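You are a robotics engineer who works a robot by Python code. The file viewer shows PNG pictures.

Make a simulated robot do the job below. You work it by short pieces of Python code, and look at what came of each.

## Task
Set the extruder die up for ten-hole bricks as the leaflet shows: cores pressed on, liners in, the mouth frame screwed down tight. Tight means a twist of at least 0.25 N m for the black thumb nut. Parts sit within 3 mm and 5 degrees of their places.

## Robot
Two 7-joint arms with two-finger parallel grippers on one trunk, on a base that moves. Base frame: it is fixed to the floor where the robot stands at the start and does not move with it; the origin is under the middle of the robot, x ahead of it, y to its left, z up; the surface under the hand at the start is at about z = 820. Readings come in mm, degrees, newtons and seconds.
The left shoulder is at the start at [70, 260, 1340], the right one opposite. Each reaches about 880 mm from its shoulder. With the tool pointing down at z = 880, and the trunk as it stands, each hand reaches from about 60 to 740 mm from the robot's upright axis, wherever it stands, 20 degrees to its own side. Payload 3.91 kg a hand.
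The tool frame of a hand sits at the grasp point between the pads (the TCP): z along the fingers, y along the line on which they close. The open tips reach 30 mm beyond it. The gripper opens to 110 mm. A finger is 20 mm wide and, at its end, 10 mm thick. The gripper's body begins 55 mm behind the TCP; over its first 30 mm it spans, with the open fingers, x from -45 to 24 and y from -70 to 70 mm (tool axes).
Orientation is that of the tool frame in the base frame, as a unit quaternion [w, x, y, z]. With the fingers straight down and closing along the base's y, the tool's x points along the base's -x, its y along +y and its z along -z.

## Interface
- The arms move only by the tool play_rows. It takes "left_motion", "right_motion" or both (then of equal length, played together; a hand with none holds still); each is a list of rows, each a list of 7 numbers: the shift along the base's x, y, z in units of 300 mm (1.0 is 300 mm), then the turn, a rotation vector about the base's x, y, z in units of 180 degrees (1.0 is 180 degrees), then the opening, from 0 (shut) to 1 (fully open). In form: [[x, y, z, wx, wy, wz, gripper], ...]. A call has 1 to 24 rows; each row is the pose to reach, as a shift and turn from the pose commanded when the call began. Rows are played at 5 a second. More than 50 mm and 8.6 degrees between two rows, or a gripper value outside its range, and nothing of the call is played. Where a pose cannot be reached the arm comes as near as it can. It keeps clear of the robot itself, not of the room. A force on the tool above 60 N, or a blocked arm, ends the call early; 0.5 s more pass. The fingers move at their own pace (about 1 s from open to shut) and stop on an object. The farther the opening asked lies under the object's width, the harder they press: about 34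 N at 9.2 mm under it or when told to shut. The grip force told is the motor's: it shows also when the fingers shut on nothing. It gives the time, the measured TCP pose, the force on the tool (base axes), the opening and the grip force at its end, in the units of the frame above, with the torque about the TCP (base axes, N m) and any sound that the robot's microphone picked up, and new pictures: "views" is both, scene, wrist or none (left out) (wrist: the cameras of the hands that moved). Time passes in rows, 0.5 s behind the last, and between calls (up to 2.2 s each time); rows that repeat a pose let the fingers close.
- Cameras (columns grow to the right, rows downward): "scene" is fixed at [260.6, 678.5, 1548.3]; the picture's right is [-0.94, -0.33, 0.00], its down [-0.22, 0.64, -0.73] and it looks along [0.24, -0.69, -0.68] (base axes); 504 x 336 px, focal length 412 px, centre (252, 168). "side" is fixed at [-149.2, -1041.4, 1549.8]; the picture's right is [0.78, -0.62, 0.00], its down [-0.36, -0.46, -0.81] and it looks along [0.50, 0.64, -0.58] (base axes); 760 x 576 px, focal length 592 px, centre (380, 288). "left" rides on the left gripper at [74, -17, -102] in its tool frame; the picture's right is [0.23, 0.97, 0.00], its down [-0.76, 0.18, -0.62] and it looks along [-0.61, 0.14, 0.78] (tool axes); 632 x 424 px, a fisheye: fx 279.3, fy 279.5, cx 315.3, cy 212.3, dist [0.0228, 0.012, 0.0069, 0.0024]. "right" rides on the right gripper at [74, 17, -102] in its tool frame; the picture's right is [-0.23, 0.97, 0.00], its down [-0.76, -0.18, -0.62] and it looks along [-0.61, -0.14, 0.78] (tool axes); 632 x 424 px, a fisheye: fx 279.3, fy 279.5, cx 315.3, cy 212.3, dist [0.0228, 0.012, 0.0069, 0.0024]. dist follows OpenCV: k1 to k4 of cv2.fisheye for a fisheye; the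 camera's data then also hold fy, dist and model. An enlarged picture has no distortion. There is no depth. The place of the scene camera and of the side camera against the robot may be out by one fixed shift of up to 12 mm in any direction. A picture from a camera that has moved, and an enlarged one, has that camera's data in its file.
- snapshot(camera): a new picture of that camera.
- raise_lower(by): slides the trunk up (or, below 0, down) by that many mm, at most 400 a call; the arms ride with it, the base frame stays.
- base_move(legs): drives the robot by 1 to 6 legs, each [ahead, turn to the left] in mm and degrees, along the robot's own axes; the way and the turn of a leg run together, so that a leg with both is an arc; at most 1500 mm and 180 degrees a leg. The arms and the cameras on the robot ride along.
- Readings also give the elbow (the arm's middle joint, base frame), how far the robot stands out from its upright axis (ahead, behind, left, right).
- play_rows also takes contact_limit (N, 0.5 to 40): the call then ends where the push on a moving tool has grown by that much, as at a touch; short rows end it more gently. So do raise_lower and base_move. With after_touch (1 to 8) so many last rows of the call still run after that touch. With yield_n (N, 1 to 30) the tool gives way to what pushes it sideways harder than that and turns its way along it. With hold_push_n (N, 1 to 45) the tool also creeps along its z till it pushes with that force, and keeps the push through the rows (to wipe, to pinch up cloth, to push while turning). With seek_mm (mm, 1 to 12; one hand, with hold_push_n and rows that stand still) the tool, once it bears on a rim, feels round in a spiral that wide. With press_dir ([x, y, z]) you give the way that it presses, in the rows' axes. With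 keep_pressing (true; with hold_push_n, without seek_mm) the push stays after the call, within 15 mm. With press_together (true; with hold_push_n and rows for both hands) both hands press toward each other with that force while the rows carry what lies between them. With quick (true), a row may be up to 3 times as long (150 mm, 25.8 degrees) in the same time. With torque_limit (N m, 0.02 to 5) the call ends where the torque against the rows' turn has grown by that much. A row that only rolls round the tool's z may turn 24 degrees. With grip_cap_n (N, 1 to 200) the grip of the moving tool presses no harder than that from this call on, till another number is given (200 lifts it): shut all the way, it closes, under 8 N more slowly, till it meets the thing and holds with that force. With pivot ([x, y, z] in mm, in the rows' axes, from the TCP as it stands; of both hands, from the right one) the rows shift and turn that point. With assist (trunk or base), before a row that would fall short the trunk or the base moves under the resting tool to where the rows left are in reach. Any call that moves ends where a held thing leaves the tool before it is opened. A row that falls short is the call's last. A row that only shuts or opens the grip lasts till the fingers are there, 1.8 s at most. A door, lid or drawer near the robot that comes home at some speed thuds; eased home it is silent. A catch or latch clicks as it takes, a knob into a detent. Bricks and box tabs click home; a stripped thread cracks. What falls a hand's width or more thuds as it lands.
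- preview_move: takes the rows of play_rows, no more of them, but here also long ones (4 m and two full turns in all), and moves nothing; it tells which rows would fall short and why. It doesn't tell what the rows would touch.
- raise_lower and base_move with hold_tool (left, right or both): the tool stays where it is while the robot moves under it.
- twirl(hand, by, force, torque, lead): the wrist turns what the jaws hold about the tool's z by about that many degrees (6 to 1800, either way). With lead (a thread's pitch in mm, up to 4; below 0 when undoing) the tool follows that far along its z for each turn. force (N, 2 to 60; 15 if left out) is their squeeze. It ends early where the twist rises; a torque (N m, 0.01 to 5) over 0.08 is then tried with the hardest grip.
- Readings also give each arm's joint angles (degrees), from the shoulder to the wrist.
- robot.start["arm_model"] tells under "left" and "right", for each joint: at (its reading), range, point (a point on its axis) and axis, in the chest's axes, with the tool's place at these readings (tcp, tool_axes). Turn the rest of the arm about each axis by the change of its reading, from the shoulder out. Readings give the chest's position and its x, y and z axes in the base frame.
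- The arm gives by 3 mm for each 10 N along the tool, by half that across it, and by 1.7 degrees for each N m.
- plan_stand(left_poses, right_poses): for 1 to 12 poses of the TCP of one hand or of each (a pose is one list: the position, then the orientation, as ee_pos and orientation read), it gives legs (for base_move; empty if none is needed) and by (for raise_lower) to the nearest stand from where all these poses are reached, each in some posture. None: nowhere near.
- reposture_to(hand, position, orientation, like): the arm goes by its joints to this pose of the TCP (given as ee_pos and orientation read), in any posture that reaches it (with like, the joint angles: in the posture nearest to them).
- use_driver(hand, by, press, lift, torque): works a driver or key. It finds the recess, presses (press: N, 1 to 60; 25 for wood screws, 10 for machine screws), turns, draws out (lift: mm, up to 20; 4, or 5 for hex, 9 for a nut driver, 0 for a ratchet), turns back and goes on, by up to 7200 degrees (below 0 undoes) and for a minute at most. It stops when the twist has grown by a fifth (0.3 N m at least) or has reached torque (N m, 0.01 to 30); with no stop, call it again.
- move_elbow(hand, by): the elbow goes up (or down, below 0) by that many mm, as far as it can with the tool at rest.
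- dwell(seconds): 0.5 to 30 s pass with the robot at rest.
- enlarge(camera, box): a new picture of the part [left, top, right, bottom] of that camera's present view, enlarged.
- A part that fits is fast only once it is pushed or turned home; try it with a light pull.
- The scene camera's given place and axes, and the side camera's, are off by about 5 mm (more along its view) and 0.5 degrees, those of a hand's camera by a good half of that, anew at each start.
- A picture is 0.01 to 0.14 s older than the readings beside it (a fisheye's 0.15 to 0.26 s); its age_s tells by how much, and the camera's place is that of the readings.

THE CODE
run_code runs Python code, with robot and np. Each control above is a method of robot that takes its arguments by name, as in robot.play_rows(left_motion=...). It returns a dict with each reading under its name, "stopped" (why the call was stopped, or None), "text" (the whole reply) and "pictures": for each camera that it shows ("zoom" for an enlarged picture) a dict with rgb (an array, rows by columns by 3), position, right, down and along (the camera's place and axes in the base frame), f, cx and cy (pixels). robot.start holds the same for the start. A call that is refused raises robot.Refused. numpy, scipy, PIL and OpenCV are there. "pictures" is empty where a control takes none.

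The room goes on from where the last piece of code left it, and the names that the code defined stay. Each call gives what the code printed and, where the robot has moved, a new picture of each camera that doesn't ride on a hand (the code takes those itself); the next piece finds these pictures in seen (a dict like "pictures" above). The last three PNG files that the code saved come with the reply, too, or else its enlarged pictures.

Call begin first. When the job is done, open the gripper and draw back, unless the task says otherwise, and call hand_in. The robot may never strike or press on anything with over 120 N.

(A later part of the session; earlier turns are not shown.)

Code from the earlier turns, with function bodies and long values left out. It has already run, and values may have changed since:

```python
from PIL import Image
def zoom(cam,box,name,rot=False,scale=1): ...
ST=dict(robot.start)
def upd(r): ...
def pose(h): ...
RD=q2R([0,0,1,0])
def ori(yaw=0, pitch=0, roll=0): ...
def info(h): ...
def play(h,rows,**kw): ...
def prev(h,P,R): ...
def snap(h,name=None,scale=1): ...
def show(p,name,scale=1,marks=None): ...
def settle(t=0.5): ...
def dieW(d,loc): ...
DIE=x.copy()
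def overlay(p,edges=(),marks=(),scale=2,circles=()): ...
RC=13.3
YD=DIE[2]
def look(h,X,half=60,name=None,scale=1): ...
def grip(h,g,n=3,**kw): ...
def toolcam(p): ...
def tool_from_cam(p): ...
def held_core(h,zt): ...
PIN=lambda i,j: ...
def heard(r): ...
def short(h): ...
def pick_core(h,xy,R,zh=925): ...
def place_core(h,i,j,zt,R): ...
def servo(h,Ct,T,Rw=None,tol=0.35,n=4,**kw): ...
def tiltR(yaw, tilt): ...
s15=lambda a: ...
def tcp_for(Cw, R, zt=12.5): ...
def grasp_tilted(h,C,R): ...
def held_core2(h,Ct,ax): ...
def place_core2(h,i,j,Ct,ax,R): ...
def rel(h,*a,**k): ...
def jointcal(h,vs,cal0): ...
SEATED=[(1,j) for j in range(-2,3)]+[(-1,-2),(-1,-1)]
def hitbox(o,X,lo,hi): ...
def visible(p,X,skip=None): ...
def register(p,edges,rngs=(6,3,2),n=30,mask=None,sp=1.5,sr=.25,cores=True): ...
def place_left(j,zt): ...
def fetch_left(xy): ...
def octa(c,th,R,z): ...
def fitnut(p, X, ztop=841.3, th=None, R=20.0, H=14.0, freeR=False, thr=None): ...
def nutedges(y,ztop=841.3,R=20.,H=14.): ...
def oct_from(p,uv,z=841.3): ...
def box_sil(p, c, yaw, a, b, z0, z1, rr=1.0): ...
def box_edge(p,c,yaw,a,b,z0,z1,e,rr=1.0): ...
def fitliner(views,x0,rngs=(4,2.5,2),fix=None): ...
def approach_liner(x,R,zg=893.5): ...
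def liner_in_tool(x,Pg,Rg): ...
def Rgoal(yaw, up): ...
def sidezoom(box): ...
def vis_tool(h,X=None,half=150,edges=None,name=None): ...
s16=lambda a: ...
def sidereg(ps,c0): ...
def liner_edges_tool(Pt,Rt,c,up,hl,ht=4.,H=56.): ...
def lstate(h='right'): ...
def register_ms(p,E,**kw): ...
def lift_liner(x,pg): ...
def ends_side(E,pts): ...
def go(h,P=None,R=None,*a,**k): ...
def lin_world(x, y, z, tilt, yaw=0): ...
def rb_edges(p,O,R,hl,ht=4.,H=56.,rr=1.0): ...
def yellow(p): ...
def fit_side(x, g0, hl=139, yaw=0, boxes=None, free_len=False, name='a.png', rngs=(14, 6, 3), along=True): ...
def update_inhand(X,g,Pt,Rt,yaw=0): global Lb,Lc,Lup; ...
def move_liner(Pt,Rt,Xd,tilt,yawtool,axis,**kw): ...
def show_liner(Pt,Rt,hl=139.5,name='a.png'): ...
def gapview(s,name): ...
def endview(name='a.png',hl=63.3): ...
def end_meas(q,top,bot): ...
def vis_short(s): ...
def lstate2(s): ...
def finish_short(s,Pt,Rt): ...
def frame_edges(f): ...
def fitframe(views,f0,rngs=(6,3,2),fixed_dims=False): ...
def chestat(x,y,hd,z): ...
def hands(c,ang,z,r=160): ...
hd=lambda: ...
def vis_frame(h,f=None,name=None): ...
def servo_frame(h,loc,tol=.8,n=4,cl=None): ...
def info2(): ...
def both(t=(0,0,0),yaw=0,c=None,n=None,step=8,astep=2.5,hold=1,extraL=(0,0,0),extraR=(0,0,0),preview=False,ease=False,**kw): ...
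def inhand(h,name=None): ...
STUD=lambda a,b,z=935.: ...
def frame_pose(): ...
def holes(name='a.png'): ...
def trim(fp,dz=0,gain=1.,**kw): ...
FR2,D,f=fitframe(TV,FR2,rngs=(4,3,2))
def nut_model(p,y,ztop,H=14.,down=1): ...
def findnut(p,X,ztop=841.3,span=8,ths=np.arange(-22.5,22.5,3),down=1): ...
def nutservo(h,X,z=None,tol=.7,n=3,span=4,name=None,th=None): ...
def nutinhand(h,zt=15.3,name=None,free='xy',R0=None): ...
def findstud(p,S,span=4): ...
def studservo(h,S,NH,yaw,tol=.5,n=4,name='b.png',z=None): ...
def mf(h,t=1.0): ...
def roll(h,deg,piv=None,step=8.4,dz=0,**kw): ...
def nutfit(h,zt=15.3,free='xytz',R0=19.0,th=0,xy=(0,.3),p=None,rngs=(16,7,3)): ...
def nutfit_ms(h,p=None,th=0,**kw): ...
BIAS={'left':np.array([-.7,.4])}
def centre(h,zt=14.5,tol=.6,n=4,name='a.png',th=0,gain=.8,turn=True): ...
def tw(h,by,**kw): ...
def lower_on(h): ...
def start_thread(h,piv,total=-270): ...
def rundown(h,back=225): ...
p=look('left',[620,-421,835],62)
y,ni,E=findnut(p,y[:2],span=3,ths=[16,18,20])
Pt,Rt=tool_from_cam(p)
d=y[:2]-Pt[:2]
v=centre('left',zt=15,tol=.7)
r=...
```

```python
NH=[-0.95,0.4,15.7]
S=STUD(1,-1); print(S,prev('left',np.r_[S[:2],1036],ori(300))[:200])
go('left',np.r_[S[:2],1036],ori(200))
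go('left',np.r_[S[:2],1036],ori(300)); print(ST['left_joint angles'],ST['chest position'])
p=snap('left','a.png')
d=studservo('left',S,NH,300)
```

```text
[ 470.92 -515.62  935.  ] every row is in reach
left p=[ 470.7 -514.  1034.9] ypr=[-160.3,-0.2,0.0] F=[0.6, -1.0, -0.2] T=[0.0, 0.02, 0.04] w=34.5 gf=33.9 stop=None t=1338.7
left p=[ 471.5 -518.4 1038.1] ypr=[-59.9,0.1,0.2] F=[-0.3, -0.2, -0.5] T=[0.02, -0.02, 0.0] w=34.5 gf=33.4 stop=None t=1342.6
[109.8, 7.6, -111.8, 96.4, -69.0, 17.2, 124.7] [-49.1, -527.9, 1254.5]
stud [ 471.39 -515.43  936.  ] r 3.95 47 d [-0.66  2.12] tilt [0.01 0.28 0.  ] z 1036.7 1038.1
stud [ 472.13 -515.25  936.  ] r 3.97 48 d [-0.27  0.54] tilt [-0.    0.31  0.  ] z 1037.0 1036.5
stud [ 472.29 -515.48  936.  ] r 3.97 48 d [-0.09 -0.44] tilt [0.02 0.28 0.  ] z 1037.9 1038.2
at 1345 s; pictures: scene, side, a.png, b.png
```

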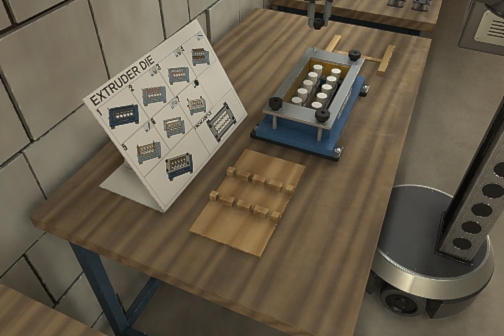

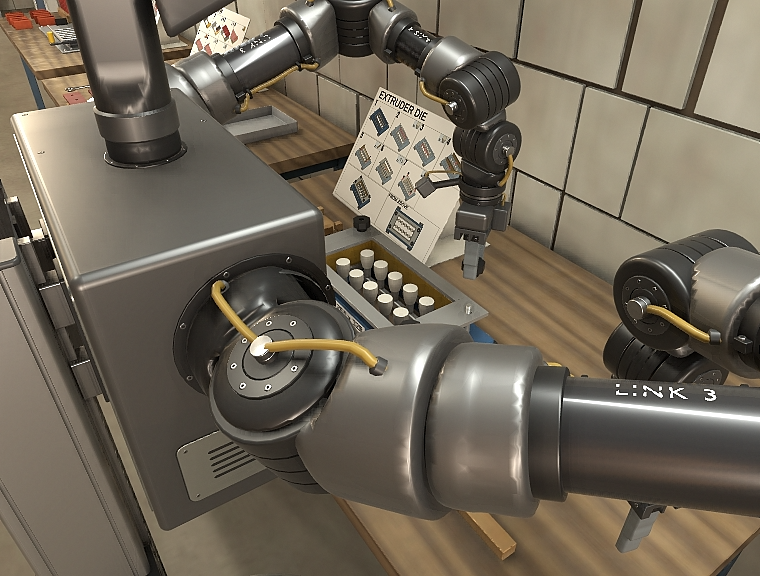

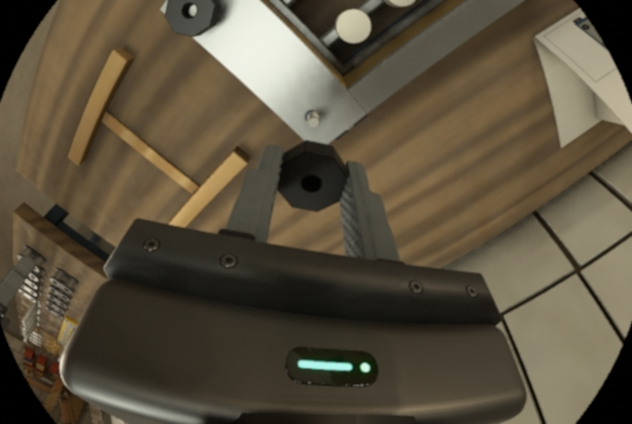

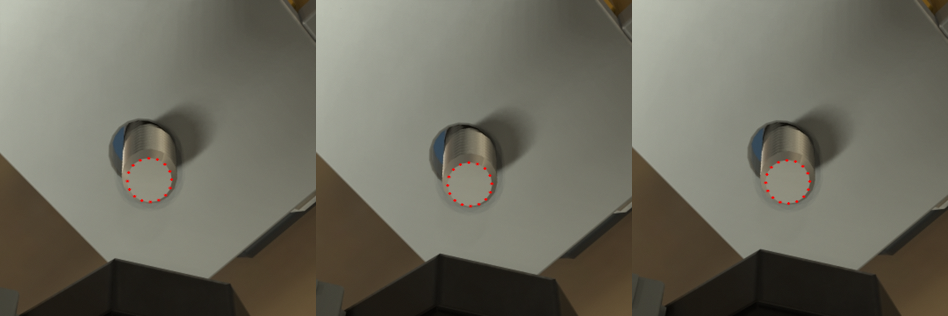

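```python
ok=lower_on('left'); print(ok)
if ok:
    ok=start_thread('left',[-.2,0,0],total=-270); print(ok)
    if not ok and not ST['stopped']:
        r=upd(robot.raise_lower(by=2.0,contact_limit=8)); F=mf('left',.8); print(F); ok=F[2]<-3
        r=upd(robot.raise_lower(by=-2.0,contact_limit=8)); print(mf('left',.8))
if ok: rundown('left')
p=zoom('scene',[292,35,332,68],'a.png')
```

```text
p=[ 469.9 -515.2  976.4] F=[0.1, -0.1, -0.2] w=34.5 gf=34.4 t=1349.6 None []
p=[ 470.2 -515.7  971.9] F=[0.8, -0.1, 0.3] w=34.5 gf=34.4 t=1351.0 False [] [ 0.5  -0.66 -0.36]
p=[ 470.7 -515.1  966.9] F=[2.4, -2.1, -1.0] w=34.5 gf=34.5 t=1352.9 True [] [ 2.12 -2.33 -1.61]
True
[] None [-0.11  0.27  0.32] left p=[ 470.7 -515.5  965.8] ypr=[165.1,0.2,0.1] F=[-1.4, 1.1, 0.1] T=[0.0, -0.02, -0.01] w=34.5 gf=34.1 stop=None t=1357.3
[] None [ 3.63 -0.23  3.14] left p=[ 471.3 -515.1  965.9] ypr=[30.1,0.4,0.1] F=[3.7, -0.7, 2.8] T=[-0.01, -0.02, 0.02] w=34.5 gf=33.8 stop=None t=1361.7
pull [ 3.57 -0.55 -3.31]
[ 3.71 -0.65 -1.08] [125.3, -2.5, -140.3, 100.8, -34.4, 26.3, -133.2]
True
(array([-1.31,  1.51, -0.28, 15.95, 19.  ]), (90, 93)) left p=[ 470.9 -515.1  966.9] ypr=[-105.0,0.3,0.2] F=[-0.3, 0.3, -0.8] T=[0.03, -0.02, 0.01] w=46.2 gf=0.1 stop=None t=1369.4
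nut in tool [-1.31  1.51 -0.29 15.97 19.  ] (90, 92) move [ 0.92 -0.88  0.01]
nut in tool [-1.52  0.53 -0.31 13.13 19.  ] (90, 90) move [-0.09 -0.83  0.  ]
nut in tool [ 0.32  0.24 -0.28 14.09 19.  ] (91, 93) move [ 0.11  1.02 -0.01]
nut in tool [-0.92 -0.21 -0.29 13.96 19.  ] (91, 92) move [-0.65 -0.06 -0.  ]
nut in tool [-0.21  0.51 -0.29 13.65 19.  ] (90, 92) move [ 0.23  0.44 -0.  ]
['fingers rolled: 900.0', 'strokes: 6'] [] None
left p=[ 470.5 -515.5  961.5] ypr=[74.9,-0.6,0.5] F=[-0.1, 0.8, -0.4] T=[-0.02, 0.01, 0.02] w=53.5 gf=0.0 stop=None t=1429.3
['fingers rolled: 233.0', 'strokes: 4', 'stopped: the twist at the wrist rose to the torque asked for'] [] the twist at the wrist rose to the torque asked for
left p=[ 471.4 -515.2  959.4] ypr=[177.5,0.6,0.6] F=[0.1, 0.0, 0.1] T=[0.04, -0.01, -0.03] w=53.5 gf=0.1 stop=the twist at the wrist rose to the torque asked for t=1465.2
1133.0 [-1.55  0.19  0.78 14.19 19.  ] (98, 100) left p=[ 471.5 -515.2  959.4] ypr=[177.5,0.6,0.6] F=[-0.1, -0.6, -0.4] T=[0.0, 0.0, 0.01] w=53.5 gf=0.0 stop=None t=1465.7
at 1466 s; pictures: scene, side, b.png, a.png
```

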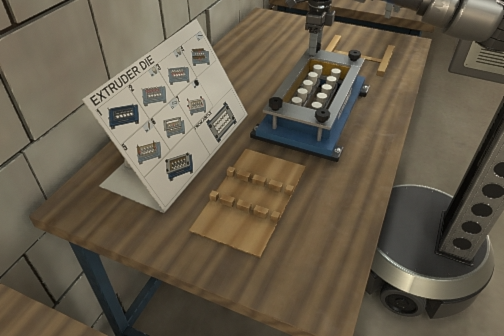

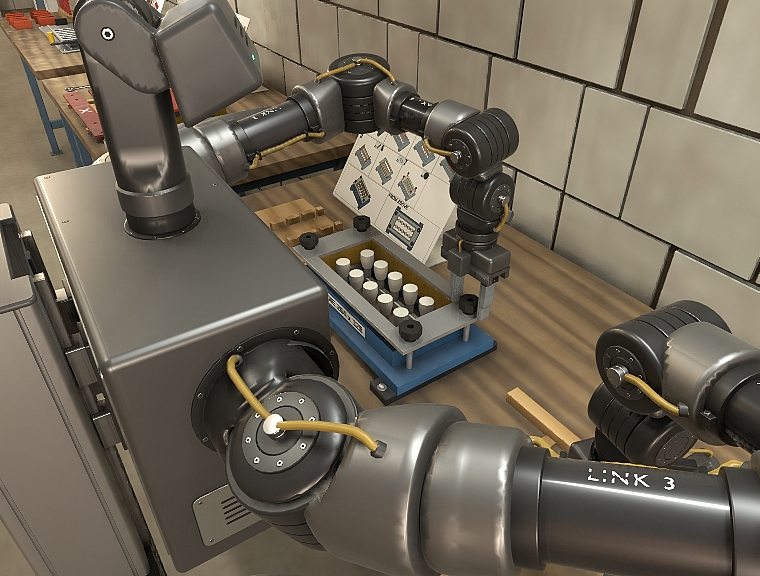

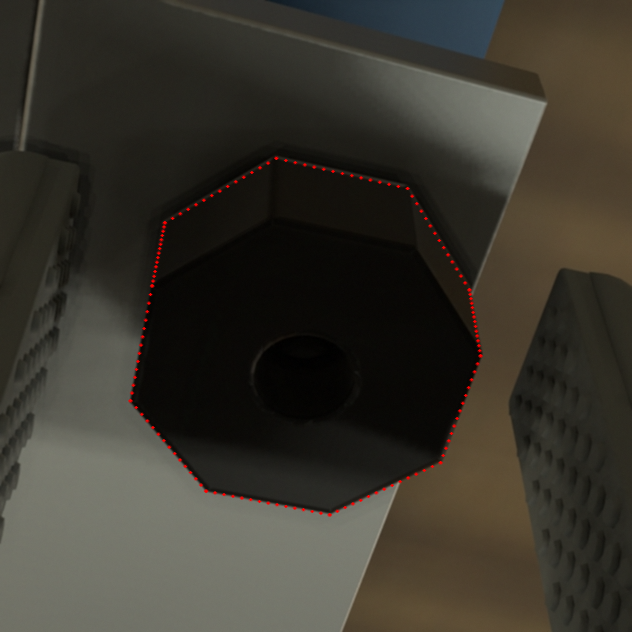

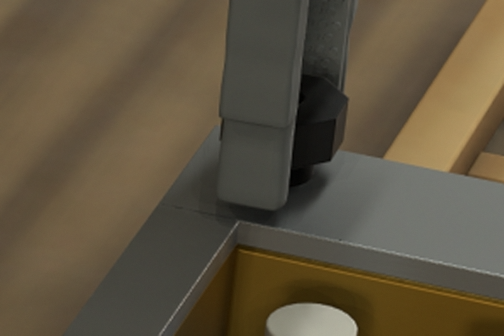

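```python
def tz(h,n=3):
    T=[]
    for k in range(n): settle(0.5); T.append(ST[h+'_wrist_torque'][2])
    return float(np.mean(T))
def yawof(h): return (pose(h)[1]*RD.inv()).as_euler('ZYX',degrees=True)[0]
def tighten(h,target=.42,maxdeg=60,step=3):
    T0=tz(h); r=grip(h,0.0,n=4,grip_cap_n=200); T=tz(h); print('open %.3f gripped %.3f'%(T0,T),info(h)); tot=0; y0=yawof(h); last=T
    while T-T0<target and tot<maxdeg:
        s=step if T-T0<target-.15 else min(step,1.5)
        r=play(h,[[0,0,0,0,0,-s/180,0]]*2); tot+=s; T=tz(h,2 if T-T0<target-.12 else 3)
        print('  cmd %.1f yaw %.1f Tz %.3f'%(tot,(y0-yawof(h)+180)%360-180,T-T0),ST[h+'_contact_force'],'w',ST[h+'_width'],heard(r),r['stopped'])
        if heard(r) or r['stopped'] or T<last-.08: break
        last=T
    return T-T0
grip('left',.43,n=1); settle()
v=centre('left',zt=14.5,tol=.6); print(ST['left_joint angles'])
T=tighten('left',target=.25,maxdeg=30)
```

```text
nut in tool [-1.52  0.85  0.62 14.   19.  ] (100, 100) move [-0.83 -0.42  0.01]
nut in tool [-0.51  0.17  0.64 13.61 19.  ] (99, 99) move [ 0.2   0.22 -0.  ]
[100.7, 10.1, -99.0, 94.2, -81.5, 10.6, -2.2]
open -0.003 gripped 0.010 left p=[ 470.6 -515.3  959.4] ypr=[177.5,0.6,0.5] F=[2.4, 1.1, -0.1] T=[0.0, 0.01, 0.0] w=34.5 gf=33.7 stop=None t=1472.8
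  cmd 3.0 yaw 3.1 Tz 0.083 [2.3, 0.4, 0.0] w 34.5 [] None
  cmd 6.0 yaw 6.0 Tz 0.088 [2.4, 2.3, 0.2] w 34.5 [] None
  cmd 9.0 yaw 8.7 Tz 0.073 [2.5, 0.5, -0.6] w 34.5 [] None
  cmd 12.0 yaw 11.7 Tz 0.083 [-1.4, 0.8, -0.5] w 34.5 [] None
  cmd 15.0 yaw 14.8 Tz 0.063 [-0.5, 1.1, 0.6] w 34.5 [] None
  cmd 18.0 yaw 17.6 Tz 0.088 [-1.1, 0.7, 0.7] w 34.5 [] None
  cmd 21.0 yaw 20.8 Tz 0.098 [-1.3, 0.2, 0.8] w 34.5 [] None
  cmd 24.0 yaw 23.7 Tz 0.078 [-1.2, 0.5, 0.1] w 34.5 [] None
  cmd 27.0 yaw 26.7 Tz 0.148 [-2.5, 2.7, -0.3] w 34.5 [] None
  cmd 28.5 yaw 28.3 Tz 0.130 [-2.0, 2.9, 0.5] w 34.5 [] None
  cmd 30.0 yaw 29.7 Tz 0.133 [-0.3, 1.2, 0.8] w 34.5 [] None
at 1491 s; pictures: scene, side, a.png
```

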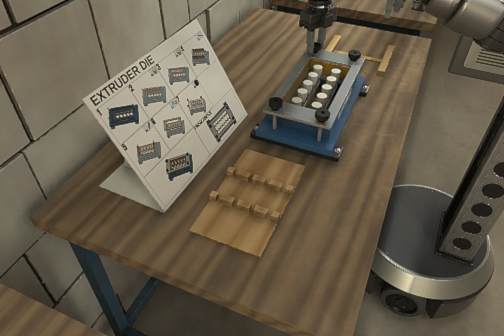

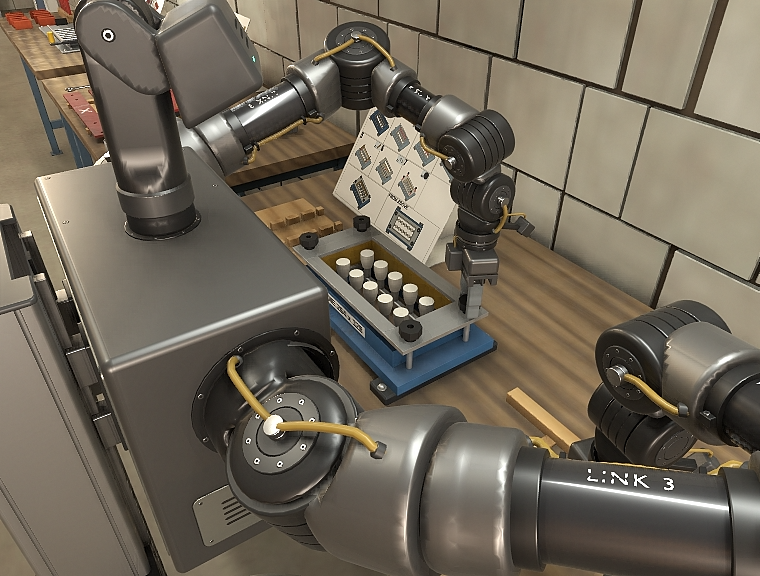

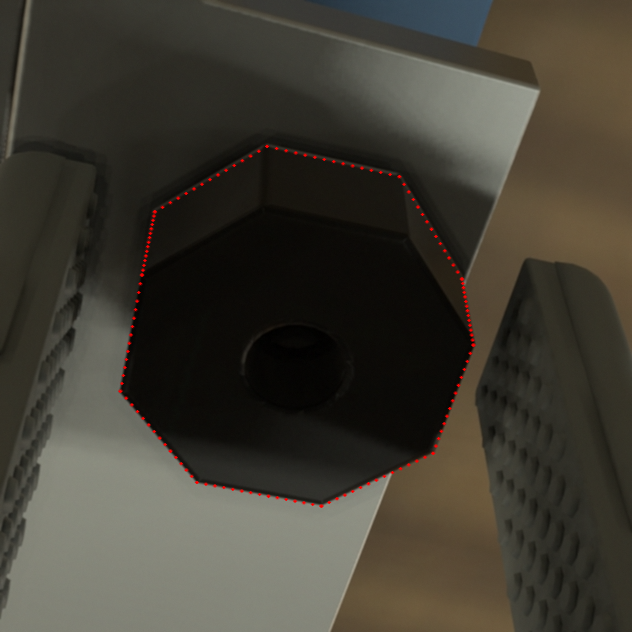

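```python
def turn_to(h,target,maxdeg=90,step=3,T0=0.,quiet=False):
    tot=0; y0=yawof(h); T=tz(h,2); last=T; log=[]
    while T-T0<target and tot<maxdeg:
        s=step if T-T0<target-.08 else min(step,2)
        r=play(h,[[0,0,0,0,0,-s/180,0]]*2); tot+=s; T=tz(h,2 if T-T0<target-.1 else 3); log.append((tot,round(T-T0,3)))
        if not quiet: print('  cmd %.1f yaw %.1f Tz %.3f'%(tot,(y0-yawof(h)+180)%360-180,T-T0),ST[h+'_contact_force'],'w',ST[h+'_width'],heard(r),r['stopped'])
        if heard(r) or r['stopped'] or T<last-.1: print('!!',heard(r),r['stopped']); break
        last=T
    if quiet: print(log,short(h))
    return T-T0
T=turn_to('left',.3,maxdeg=75)
o=nutfit_ms('left'); print(o[:2]); Image.fromarray(o[2]).save('a.png')
```

```text
cmd 3.0 yaw 3.0 Tz 0.145 [0.8, 3.2, -0.2] w 34.5 [] None
  cmd 6.0 yaw 5.9 Tz 0.170 [-0.5, 0.7, 0.4] w 34.5 [] None
  cmd 9.0 yaw 8.7 Tz 0.145 [1.7, 1.4, -0.2] w 34.5 [] None
  cmd 12.0 yaw 12.1 Tz 0.095 [2.1, 2.4, 0.3] w 34.5 [] None
  cmd 15.0 yaw 15.0 Tz 0.195 [1.2, 0.8, -0.1] w 34.5 [] None
  cmd 18.0 yaw 17.7 Tz 0.140 [1.9, 1.1, 0.8] w 34.5 [] None
  cmd 21.0 yaw 21.1 Tz 0.150 [3.3, 2.2, -0.5] w 34.5 [] None
  cmd 24.0 yaw 23.8 Tz 0.185 [2.8, 1.7, 0.4] w 34.5 [] None
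  cmd 27.0 yaw 27.1 Tz 0.200 [3.4, 1.5, 0.1] w 34.5 [] None
  cmd 30.0 yaw 29.8 Tz 0.173 [1.2, 1.6, -3.1] w 34.5 [] None
  cmd 33.0 yaw 32.8 Tz 0.190 [1.6, 0.6, 0.5] w 34.5 [] None
  cmd 36.0 yaw 36.0 Tz 0.205 [2.4, 2.4, -0.2] w 34.5 [] None
  cmd 39.0 yaw 38.8 Tz 0.213 [2.3, 2.4, -0.5] w 34.5 [] None
  cmd 42.0 yaw 41.8 Tz 0.247 [2.2, 3.0, -0.2] w 34.5 [] None
  cmd 44.0 yaw 43.9 Tz 0.243 [2.9, 1.6, -0.3] w 34.5 [] None
  cmd 46.0 yaw 45.9 Tz 0.223 [0.1, 0.3, 0.2] w 34.5 [] None
  cmd 48.0 yaw 47.6 Tz 0.190 [2.2, 2.9, 0.1] w 34.5 [] None
  cmd 51.0 yaw 50.8 Tz 0.315 [2.0, 1.4, -0.1] w 34.5 [] None
(array([ 2.56,  0.4 , -2.46, 10.63, 19.  ]), (77, 88))
at 1523 s; pictures: scene, side, a.png
```

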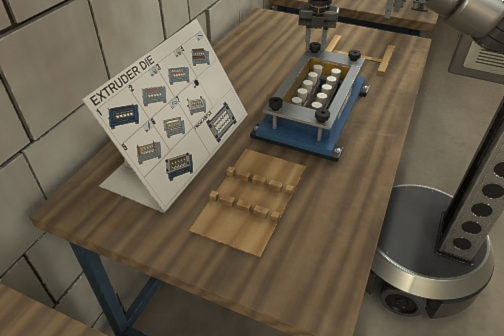

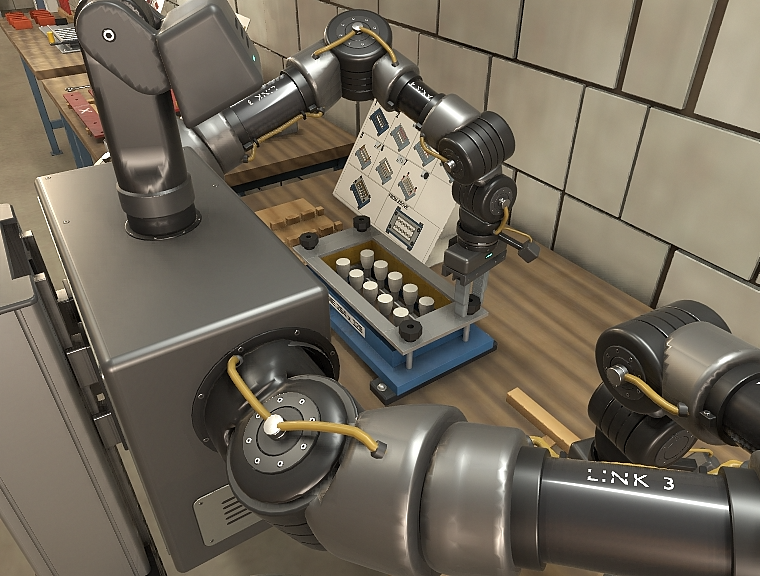

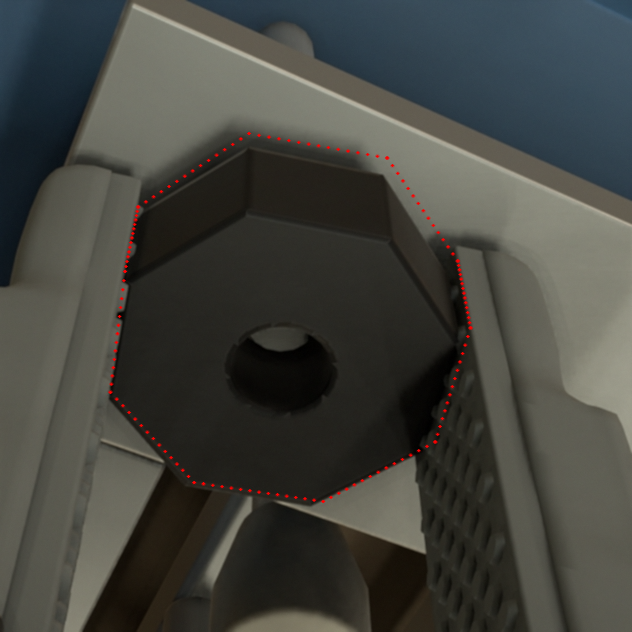

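```python
def release_up(h):
    grip(h,.44,n=2); settle(); rel(h,[0,0,1030-pose(h)[0][2]],step=15)
def onto_nut(h,S,yaw,name='a.png'):
    y0=yawof(h)%360
    t=prev(h,np.r_[S[:2],1030],ori(yaw))
    assert 'every row' in t,t
    go(h,np.r_[S[:2],1030],ori(yaw),g=.44,verbose=False)
    p=look(h,np.r_[S[:2],938],50); y,ni,E=findnut(p,S[:2],ztop=945,span=4); Pt,Rt=tool_from_cam(p)
    dy=(y[2]-yawof(h)+22.5)%45-22.5; d=y[:2]-Pt[:2]; print('nut',y,ni,'d',d,'dyaw %.1f'%dy); assert ni>40 and np.linalg.norm(d)<6
    rel(h,[d[0],d[1],982-Pt[2]],[0,0,dy],step=15)
    p=look(h,np.r_[S[:2],938],60); y,ni,E=findnut(p,y[:2],ztop=945,span=3,ths=[y[2]-2,y[2],y[2]+2]); Pt,Rt=tool_from_cam(p); d=y[:2]-Pt[:2]; print('nut',y,ni,'d',d); assert np.linalg.norm(d)<4
    r=rel(h,[d[0],d[1],960-Pt[2]],step=8,contact_limit=4); assert not r['stopped']
    v=centre(h,zt=14.5,tol=.65,name=name,n=5); print(info(h),ST[h+'_joint angles'])
    assert np.linalg.norm(v[:2]-BIAS[h])<1.3 and abs(v[2])<4
    return v
def grip_turn(h,target,first=0,maxdeg=120,step=5):
    r=grip(h,0.0,n=4,grip_cap_n=200); print('gripped',tz(h,2),short(h))
    if first:
        r=roll(h,-first,step=4,torque_limit=target*.8); print('first',first,r['stopped'],heard(r),tz(h,2))
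    return turn_to(h,target,maxdeg=maxdeg,step=step,quiet=True)
release_up('left'); r=upd(robot.raise_lower(by=70)); settle()
go('left',[430,-350,1060],ori(180))
onto_nut('left',STUD(-1,1),255)
T=grip_turn('left',.28,first=40)
```

```text
left p=[ 429.7 -349.3 1061.2] ypr=[180.0,0.3,0.1] F=[-0.4, 0.5, -0.1] T=[0.01, 0.0, 0.0] w=48.3 gf=0.2 stop=None t=1531.4
nut [ 375.46 -170.12   -9.79] 49 d [ 0.1  -0.55] dyaw 5.3
nut [ 373.54 -172.48   -9.79] 50 d [ 0.07 -1.14]
nut in tool [ 0.21  1.33 -0.39 13.57 19.  ] (100, 100) move [1.07 0.74 0.01]
nut in tool [-0.29  0.25 -0.33 13.33 19.  ] (100, 100) move [-0.08  0.43  0.  ]
left p=[ 373.  -171.3  959.7] ypr=[-99.7,-0.3,0.1] F=[-0.1, 0.2, -0.1] T=[0.02, -0.04, -0.01] w=48.3 gf=0.0 stop=None t=1539.3 [111.5, 62.4, -126.8, 129.0, -70.4, -3.5, 59.5]
gripped 0.01 p=[ 372.9 -171.2  959.6] F=[-0.4, -0.7, 0.2] w=34.1 gf=33.7 t=1541.6
first 40 stopped in row 5 (left hand): the torque grew by the amount asked; the commanded pose is now the measured one [] -0.035
[(5, 0.085), (10, 0.12), (15, 0.13), (20, 0.175), (25, 0.165), (30, 0.2), (32, 0.177), (37, 0.205), (39, 0.203), (41, 0.187), (46, 0.207), (48, 0.19), (53, 0.277), (55, 0.237), (57, 0.22), (59, 0.243), (61, 0.267), (63, 0.24), (65, 0.247), (67, 0.27), (69, 0.213), (71, 0.317)] p=[ 371.8 -171.6  959.1] F=[-2.3, 5.0, 0.8] w=34.1 gf=34.0 t=1587.1
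at 1587 s; pictures: scene, side, a.png
```

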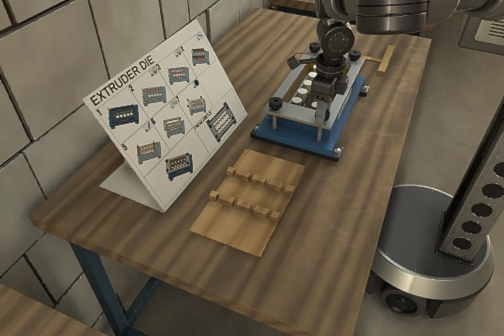

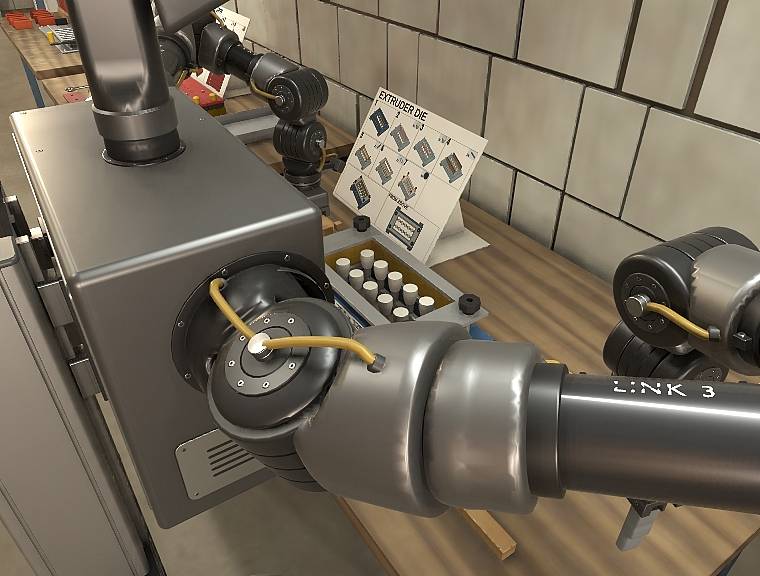

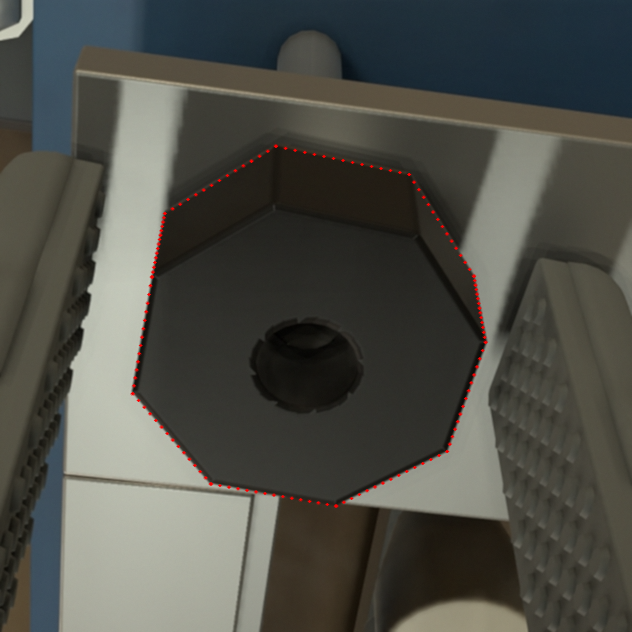

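```python
def unload(h):
    for k in range(3):
        T=tz(h,2)
        if abs(T)<.04: break
        play(h,[[0,0,0,0,0,T*1.7/180,0]]*2)
    return T
def probe(h,lim,rate=.4,n=10):
    T0=unload(h); y0=yawof(h)
    r=play(h,[[0,0,0,0,0,-rate*(i+1)/180,0] for i in range(n)],torque_limit=lim); Te=ST[h+'_wrist_torque'][2]; st=r['stopped']
    Ts=[]
    for k in range(3): settle(.5); Ts.append(ST[h+'_wrist_torque'][2])
    print('lim %.2f T0 %.2f'%(lim,T0),'->',(st or 'no stop')[:22],'turned %.1f'%((y0-yawof(h)+180)%360-180),'Tend',Te,Ts,heard(r)); return bool(st)
print([ (settle(.5),ST['left_wrist_torque'][2])[1] for k in range(4)])
for lim in (.2,.26,.32,.38,.44,.5):
    if not probe('left',lim): break
```

```text
[0.16, 0.19, 0.2, 0.17]
lim 0.20 T0 -0.10 -> stopped in row 3 (left turned 0.1 Tend -0.06 [0.04, -0.05, 0.04] []
lim 0.26 T0 0.01 -> stopped in row 3 (left turned 0.1 Tend -0.09 [-0.1, 0.13, 0.06] []
lim 0.32 T0 -0.04 -> stopped in row 4 (left turned 0.2 Tend -0.12 [-0.17, 0.16, 0.19] []
lim 0.38 T0 0.04 -> stopped in row 4 (left turned 0.2 Tend 0.02 [0.2, -0.09, -0.17] []
lim 0.44 T0 -0.08 -> stopped in row 8 (left turned 1.5 Tend -0.05 [-0.02, -0.15, 0.07] []
lim 0.50 T0 0.10 -> stopped in row 7 (left turned 1.4 Tend 0.02 [-0.22, -0.17, 0.06] []
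at 1629 s; pictures: scene, side
```

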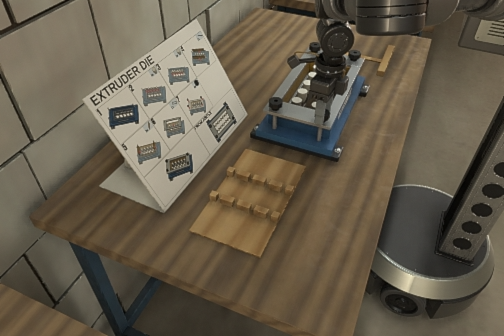

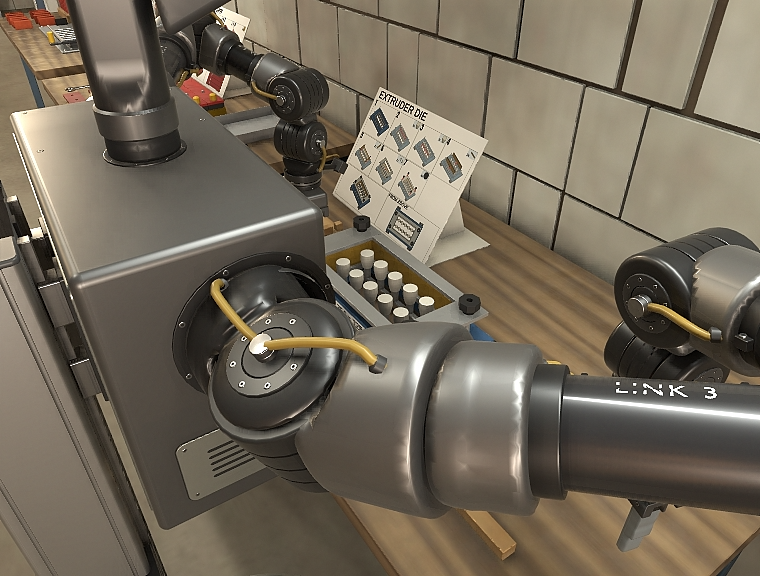

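```python
def step_read(h,deg=4,n=2):
    r=play(h,[[0,0,0,0,0,-deg*(i+1)/n/180,0] for i in range(n)]); return ST[h+'_wrist_torque'][2],r
y0=yawof('left')
for k in range(5):
    T,r=step_read('left',3,3); Ts=[(settle(.5),ST['left_wrist_torque'][2])[1] for _ in range(3)]
    print('turned %.1f'%((y0-yawof('left')+180)%360-180),T,Ts,ST['left_contact_force'],ST['left_width'],heard(r))
    if heard(r) or T>.5: break
```

```text
turned 2.8 0.58 [0.49, 0.23, 0.0] [0.7, -0.6, 0.1] 34.2 []
at 1632 s; pictures: scene, side
```

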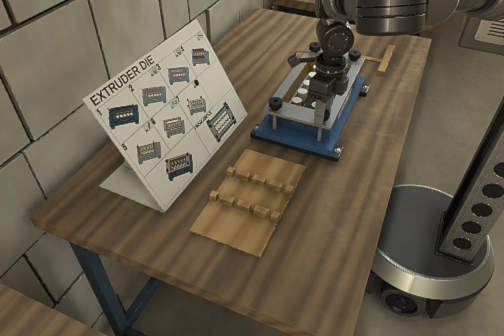

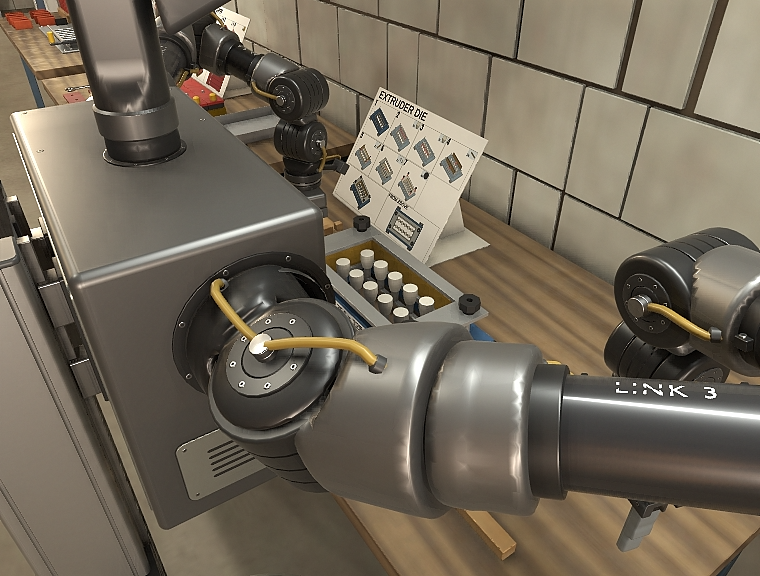

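```python
def tighten2(h,target=.42,maxdeg=120):
    r=grip(h,0.0,n=4,grip_cap_n=200); print('gripped',ST[h+'_wrist_torque'][2],short(h)); y0=yawof(h); log=[]; T=0; tot=0; hits=0
    while tot<maxdeg:
        s=6 if T<target-.15 and log else 3
        T,r=step_read(h,s,3); tot+=s; log.append((round((y0-yawof(h)+180)%360-180),T))
        if heard(r) or r['stopped']: print('!!',heard(r),r['stopped']); break
        hits+=T>=target
        if hits>=2 or T>target+.1: break
    print(log,[(settle(.5),ST[h+'_wrist_torque'][2])[1] for _ in range(2)],short(h)); return log
release_up('left')
onto_nut('left',STUD(1,1),275)
log=tighten2('left')
```

```text
nut [ 498.26 -182.1    13.07] 44 d [ 0.53 -1.29] dyaw 8.3
nut [ 497.74 -181.06   16.91] 47 d [-0.72  0.8 ]
nut in tool [ 0.52 -0.1   0.73 15.02 19.  ] (100, 100) move [-0.77  1.07  0.01]
nut in tool [-0.89 -0.19  0.75 13.96 19.  ] (100, 100) move [-0.53 -0.32 -0.  ]
left p=[ 498.2 -180.3  959.4] ypr=[-76.7,-0.3,-0.1] F=[0.3, 0.9, 0.4] T=[0.01, -0.03, -0.01] w=48.1 gf=0.1 stop=None t=1643.6 [105.8, 50.2, -122.9, 100.6, -68.2, 6.1, 68.2]
gripped 0.01 p=[ 497.7 -180.5  959.3] F=[-0.5, -0.3, -0.3] w=34.2 gf=33.6 t=1645.0
[(3, 0.04), (9, 0.08), (15, 0.07), (21, 0.08), (27, 0.16), (32, 0.19), (39, 0.26), (45, 0.28), (48, 0.28), (50, 0.28), (54, 0.25), (60, 0.34), (63, 0.34), (65, 0.4), (69, 0.41), (71, 0.43), (75, 0.33), (77, 0.36), (80, 0.48)] [0.26, 0.23] p=[ 496.9 -181.   960.3] F=[-4.0, 1.4, -0.1] w=34.1 gf=34.1 t=1663.0
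at 1663 s; pictures: scene, side, a.png
```

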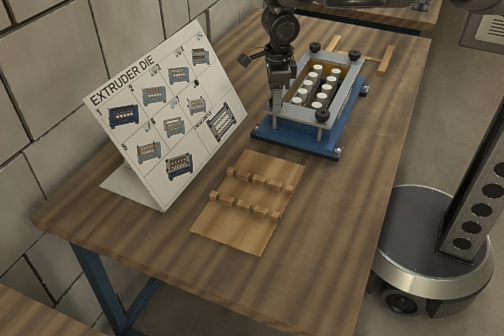

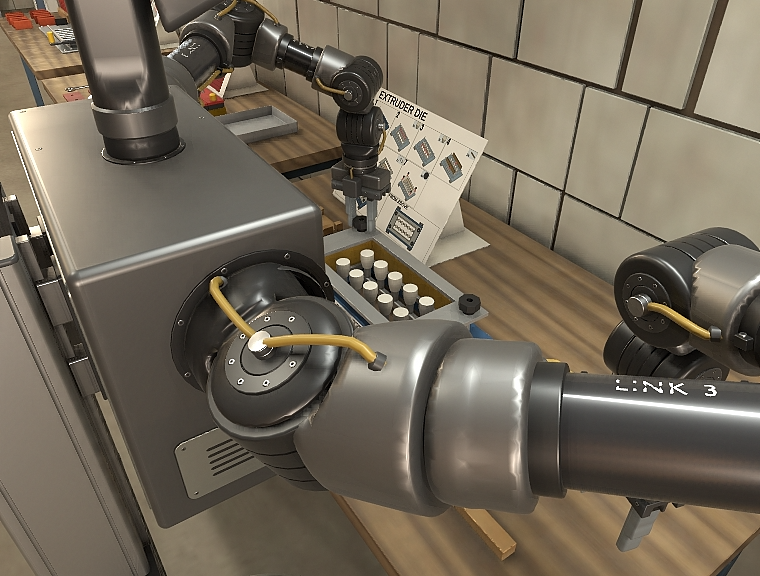

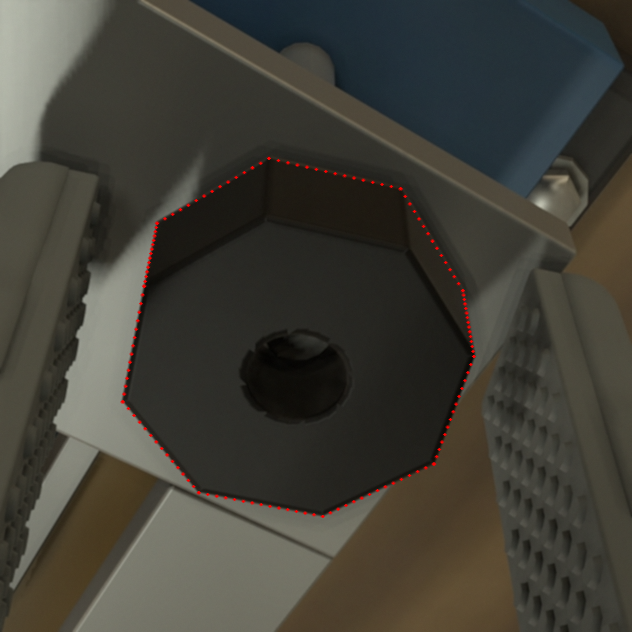

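```python
release_up('left')
onto_nut('left',STUD(-1,-1),250)
log=tighten2('left')
```

```text
nut [ 347.51 -505.83  -25.85] 48 d [-0.53 -4.78] dyaw -5.6
nut [ 346.52 -507.46  -22.02] 64 d [1.54 0.74]
nut in tool [ 1.04 -0.15 -3.92 12.58 19.  ] (98, 99) move [0.26 1.8  0.  ]
nut in tool [ 0.75  0.02 -0.27 13.51 19.  ] (97, 97) move [ 0.18  1.49 -0.  ]
nut in tool [-1.39  0.46 -0.37 13.48 19.  ] (95, 98) move [-0.21 -0.66  0.  ]
nut in tool [-0.78  1.06 -0.31 14.19 19.  ] (90, 95) move [ 0.59 -0.32 -0.  ]
nut in tool [-0.48 -0.53 -0.3  14.07 19.  ] (98, 98) move [-0.78  0.55  0.  ]
nut in tool [-0.5   0.68 -0.36 14.05 19.  ] (96, 98) move [ 0.33  0.08 -0.  ]
left p=[ 346.2 -507.1  958.7] ypr=[-111.9,0.1,-0.1] F=[-0.1, -0.9, -0.3] T=[0.0, 0.03, -0.01] w=48.3 gf=0.1 stop=None t=1678.8 [101.4, 6.4, -112.3, 120.9, -66.2, -0.6, 96.6]
gripped 0.02 p=[ 346.5 -507.3  958.7] F=[-0.5, 0.0, 0.7] w=34.2 gf=34.4 t=1680.0
[(3, 0.04), (8, 0.13), (15, 0.14), (21, 0.14), (27, 0.21), (33, 0.11), (38, 0.23), (44, 0.29), (48, 0.25), (53, 0.33), (56, 0.37), (59, 0.35), (62, 0.41), (65, 0.43), (68, 0.4), (71, 0.4), (74, 0.43)] [0.25, 0.2] p=[ 346.1 -506.7  958.6] F=[-0.8, -0.5, 0.6] w=34.2 gf=33.4 t=1696.7
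at 1697 s; pictures: scene, side, a.png
```

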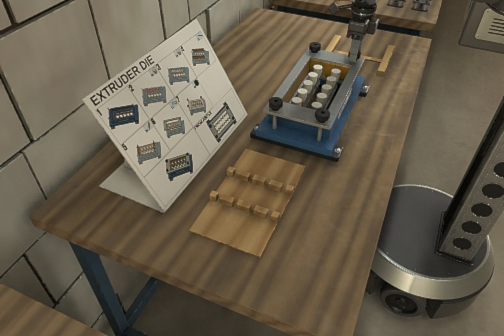

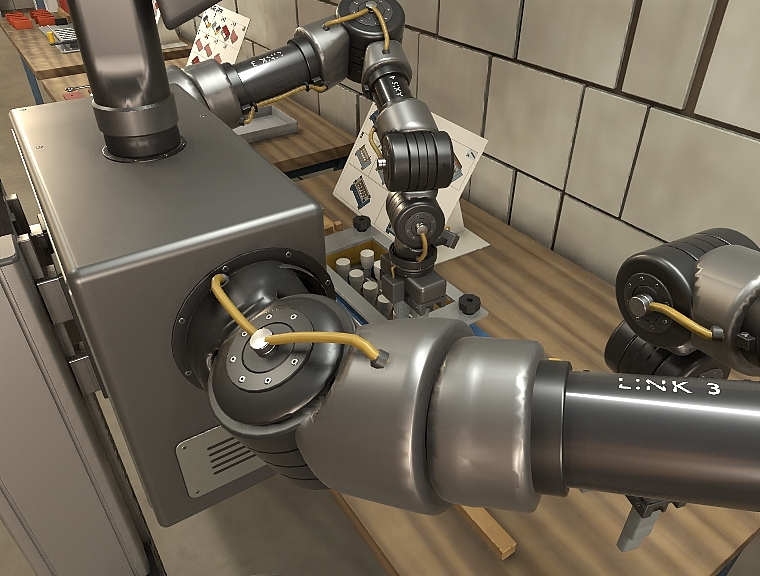

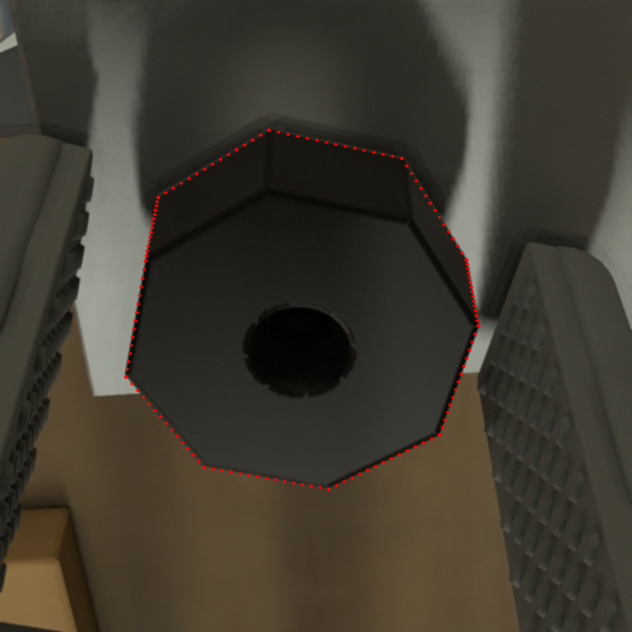

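```python
def recheck(h,target=.40):
    r=grip(h,0.0,n=4,grip_cap_n=200); y0=yawof(h); log=[]
    for k in range(15):
        T,r=step_read(h,2.5,3); log.append((round((y0-yawof(h)+180)%360-180,1),T))
        if heard(r) or r['stopped']: print('!!',heard(r),r['stopped']); break
        if T>=target: break
    print(log,short(h)); return log
release_up('left')
onto_nut('left',STUD(1,-1),200); recheck('left')
release_up('left')
onto_nut('left',STUD(-1,1),215,name='b.png'); recheck('left')
release_up('left'); print(info('left'))
```

```text
nut [ 470.9  -516.48    7.52] 53 d [0.57 0.26] dyaw -12.6
nut [ 469.7  -516.32    2.73] 42 d [-0.07  0.08]
nut in tool [-0.52  1.62  0.09 14.33 19.  ] (95, 97) move [ 0.33 -1.19 -0.  ]
nut in tool [-0.94  0.54  0.48 14.22 19.  ] (100, 100) move [-0.22 -0.17  0.  ]
left p=[ 470.3 -515.6  959.8] ypr=[-172.8,0.1,-0.0] F=[-0.1, -0.6, -0.6] T=[-0.01, -0.01, 0.0] w=48.1 gf=0.0 stop=None t=1706.6 [103.8, 5.7, -119.7, 95.0, -60.7, 11.5, 12.2]
[(np.float64(1.2), 0.56)] p=[ 470.4 -516.3  959.6] F=[-2.0, 4.0, -0.3] w=33.9 gf=33.8 t=1708.7
nut [ 373.79 -171.65  -16.43] 51 d [-1.85 -1.59] dyaw -6.1
nut [ 372.9  -171.22   -8.35] 44 d [0.01 0.08]
nut in tool [ 0.02 -0.51 -2.84 14.66 19.  ] (99, 99) move [ 0.19  1.14 -0.01]
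nut in tool [-0.14 -0.56 -0.5  14.61 19.  ] (91, 94) move [-0.02  1.11 -0.01]
nut in tool [-0.41  0.38 -0.09 15.4  19.  ] (97, 98) move [ 0.24  0.17 -0.  ]
left p=[ 372.2 -171.1  960.1] ypr=[-148.4,0.4,0.1] F=[0.4, 0.4, -0.2] T=[0.03, 0.04, 0.01] w=48.1 gf=0.0 stop=None t=1721.5 [112.9, 62.2, -129.2, 128.5, -68.7, -2.8, 10.0]
[(np.float64(0.8), 0.62)] p=[ 372.3 -171.   960. ] F=[-1.6, 0.9, 2.9] w=34.0 gf=33.8 t=1723.7
left p=[ 373.9 -171.6 1028.1] ypr=[-150.9,0.4,0.1] F=[-1.1, -0.4, 0.5] T=[-0.01, 0.03, 0.01] w=48.5 gf=0.1 stop=None t=1726.9
at 1727 s; pictures: scene, side, a.png, b.png
```

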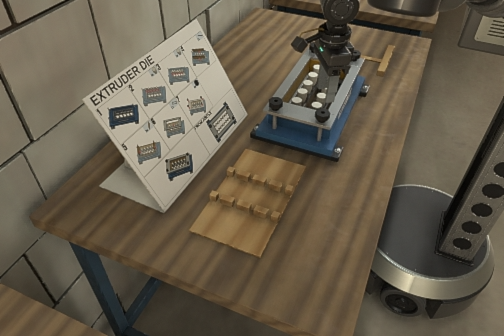

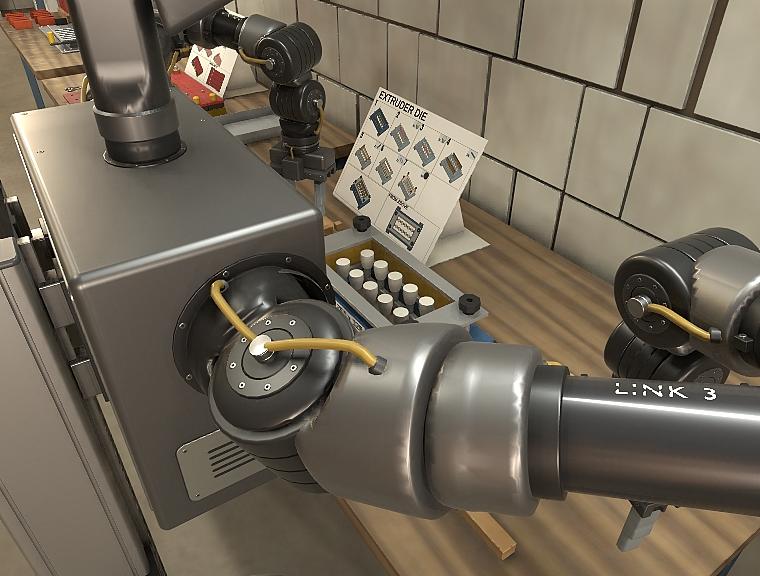

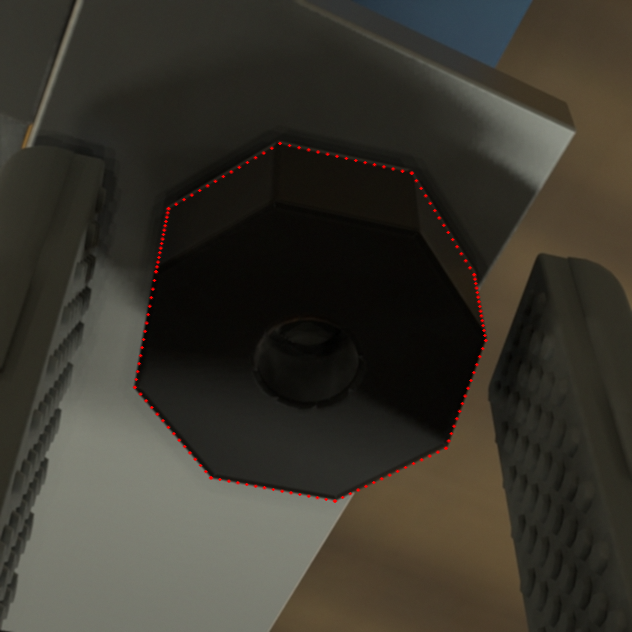

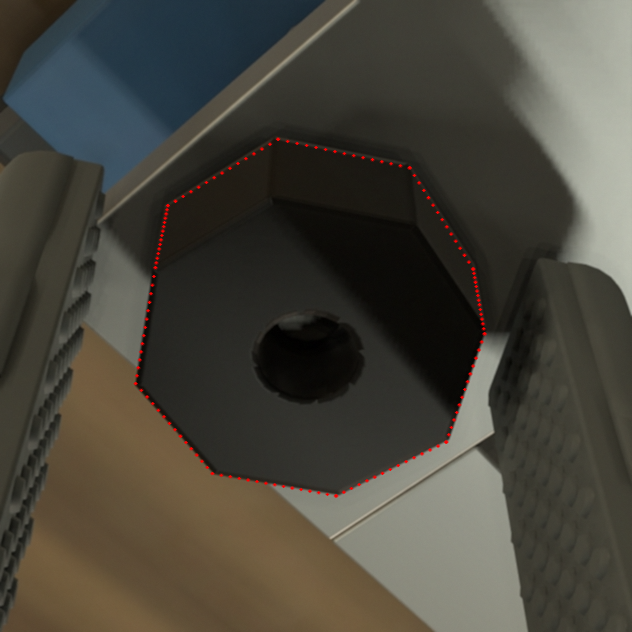

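```python
r=upd(robot.raise_lower(by=90)); settle()
go('left',[340,-337,1130],ori(180+YD),g=.9)
p=look('left',dieW(DIE,[0,0,915]),190); 
E=frame_edges(FR2); pr,dv,ni,nn=register_ms(p,E,rngs=(8,4,2)); print(dv,ni,nn)
show(p,'a.png',1.5)
Image.fromarray(overlay(pr,E,scale=1.5,circles=[(PIN(i,j)+[0,0,13.5],RC) for i,j in SEATED]+[(STUD(a,b,945),5) for a in(-1,1) for b in(-1,1)])).save('b.png')
p=zoom('scene',[245,30,385,165],'c.png',scale=2)
```

```text
left p=[ 342.7 -337.  1131.5] ypr=[175.4,-0.1,-0.1] F=[0.1, 1.1, 0.2] T=[-0.01, -0.02, 0.01] w=99.3 gf=0.0 stop=None t=1731.2
[ 0.18  0.58 -0.34  0.03 -0.08  0.1 ] 267 277
at 1731 s; pictures: scene, side, a.png, b.png, c.png
```

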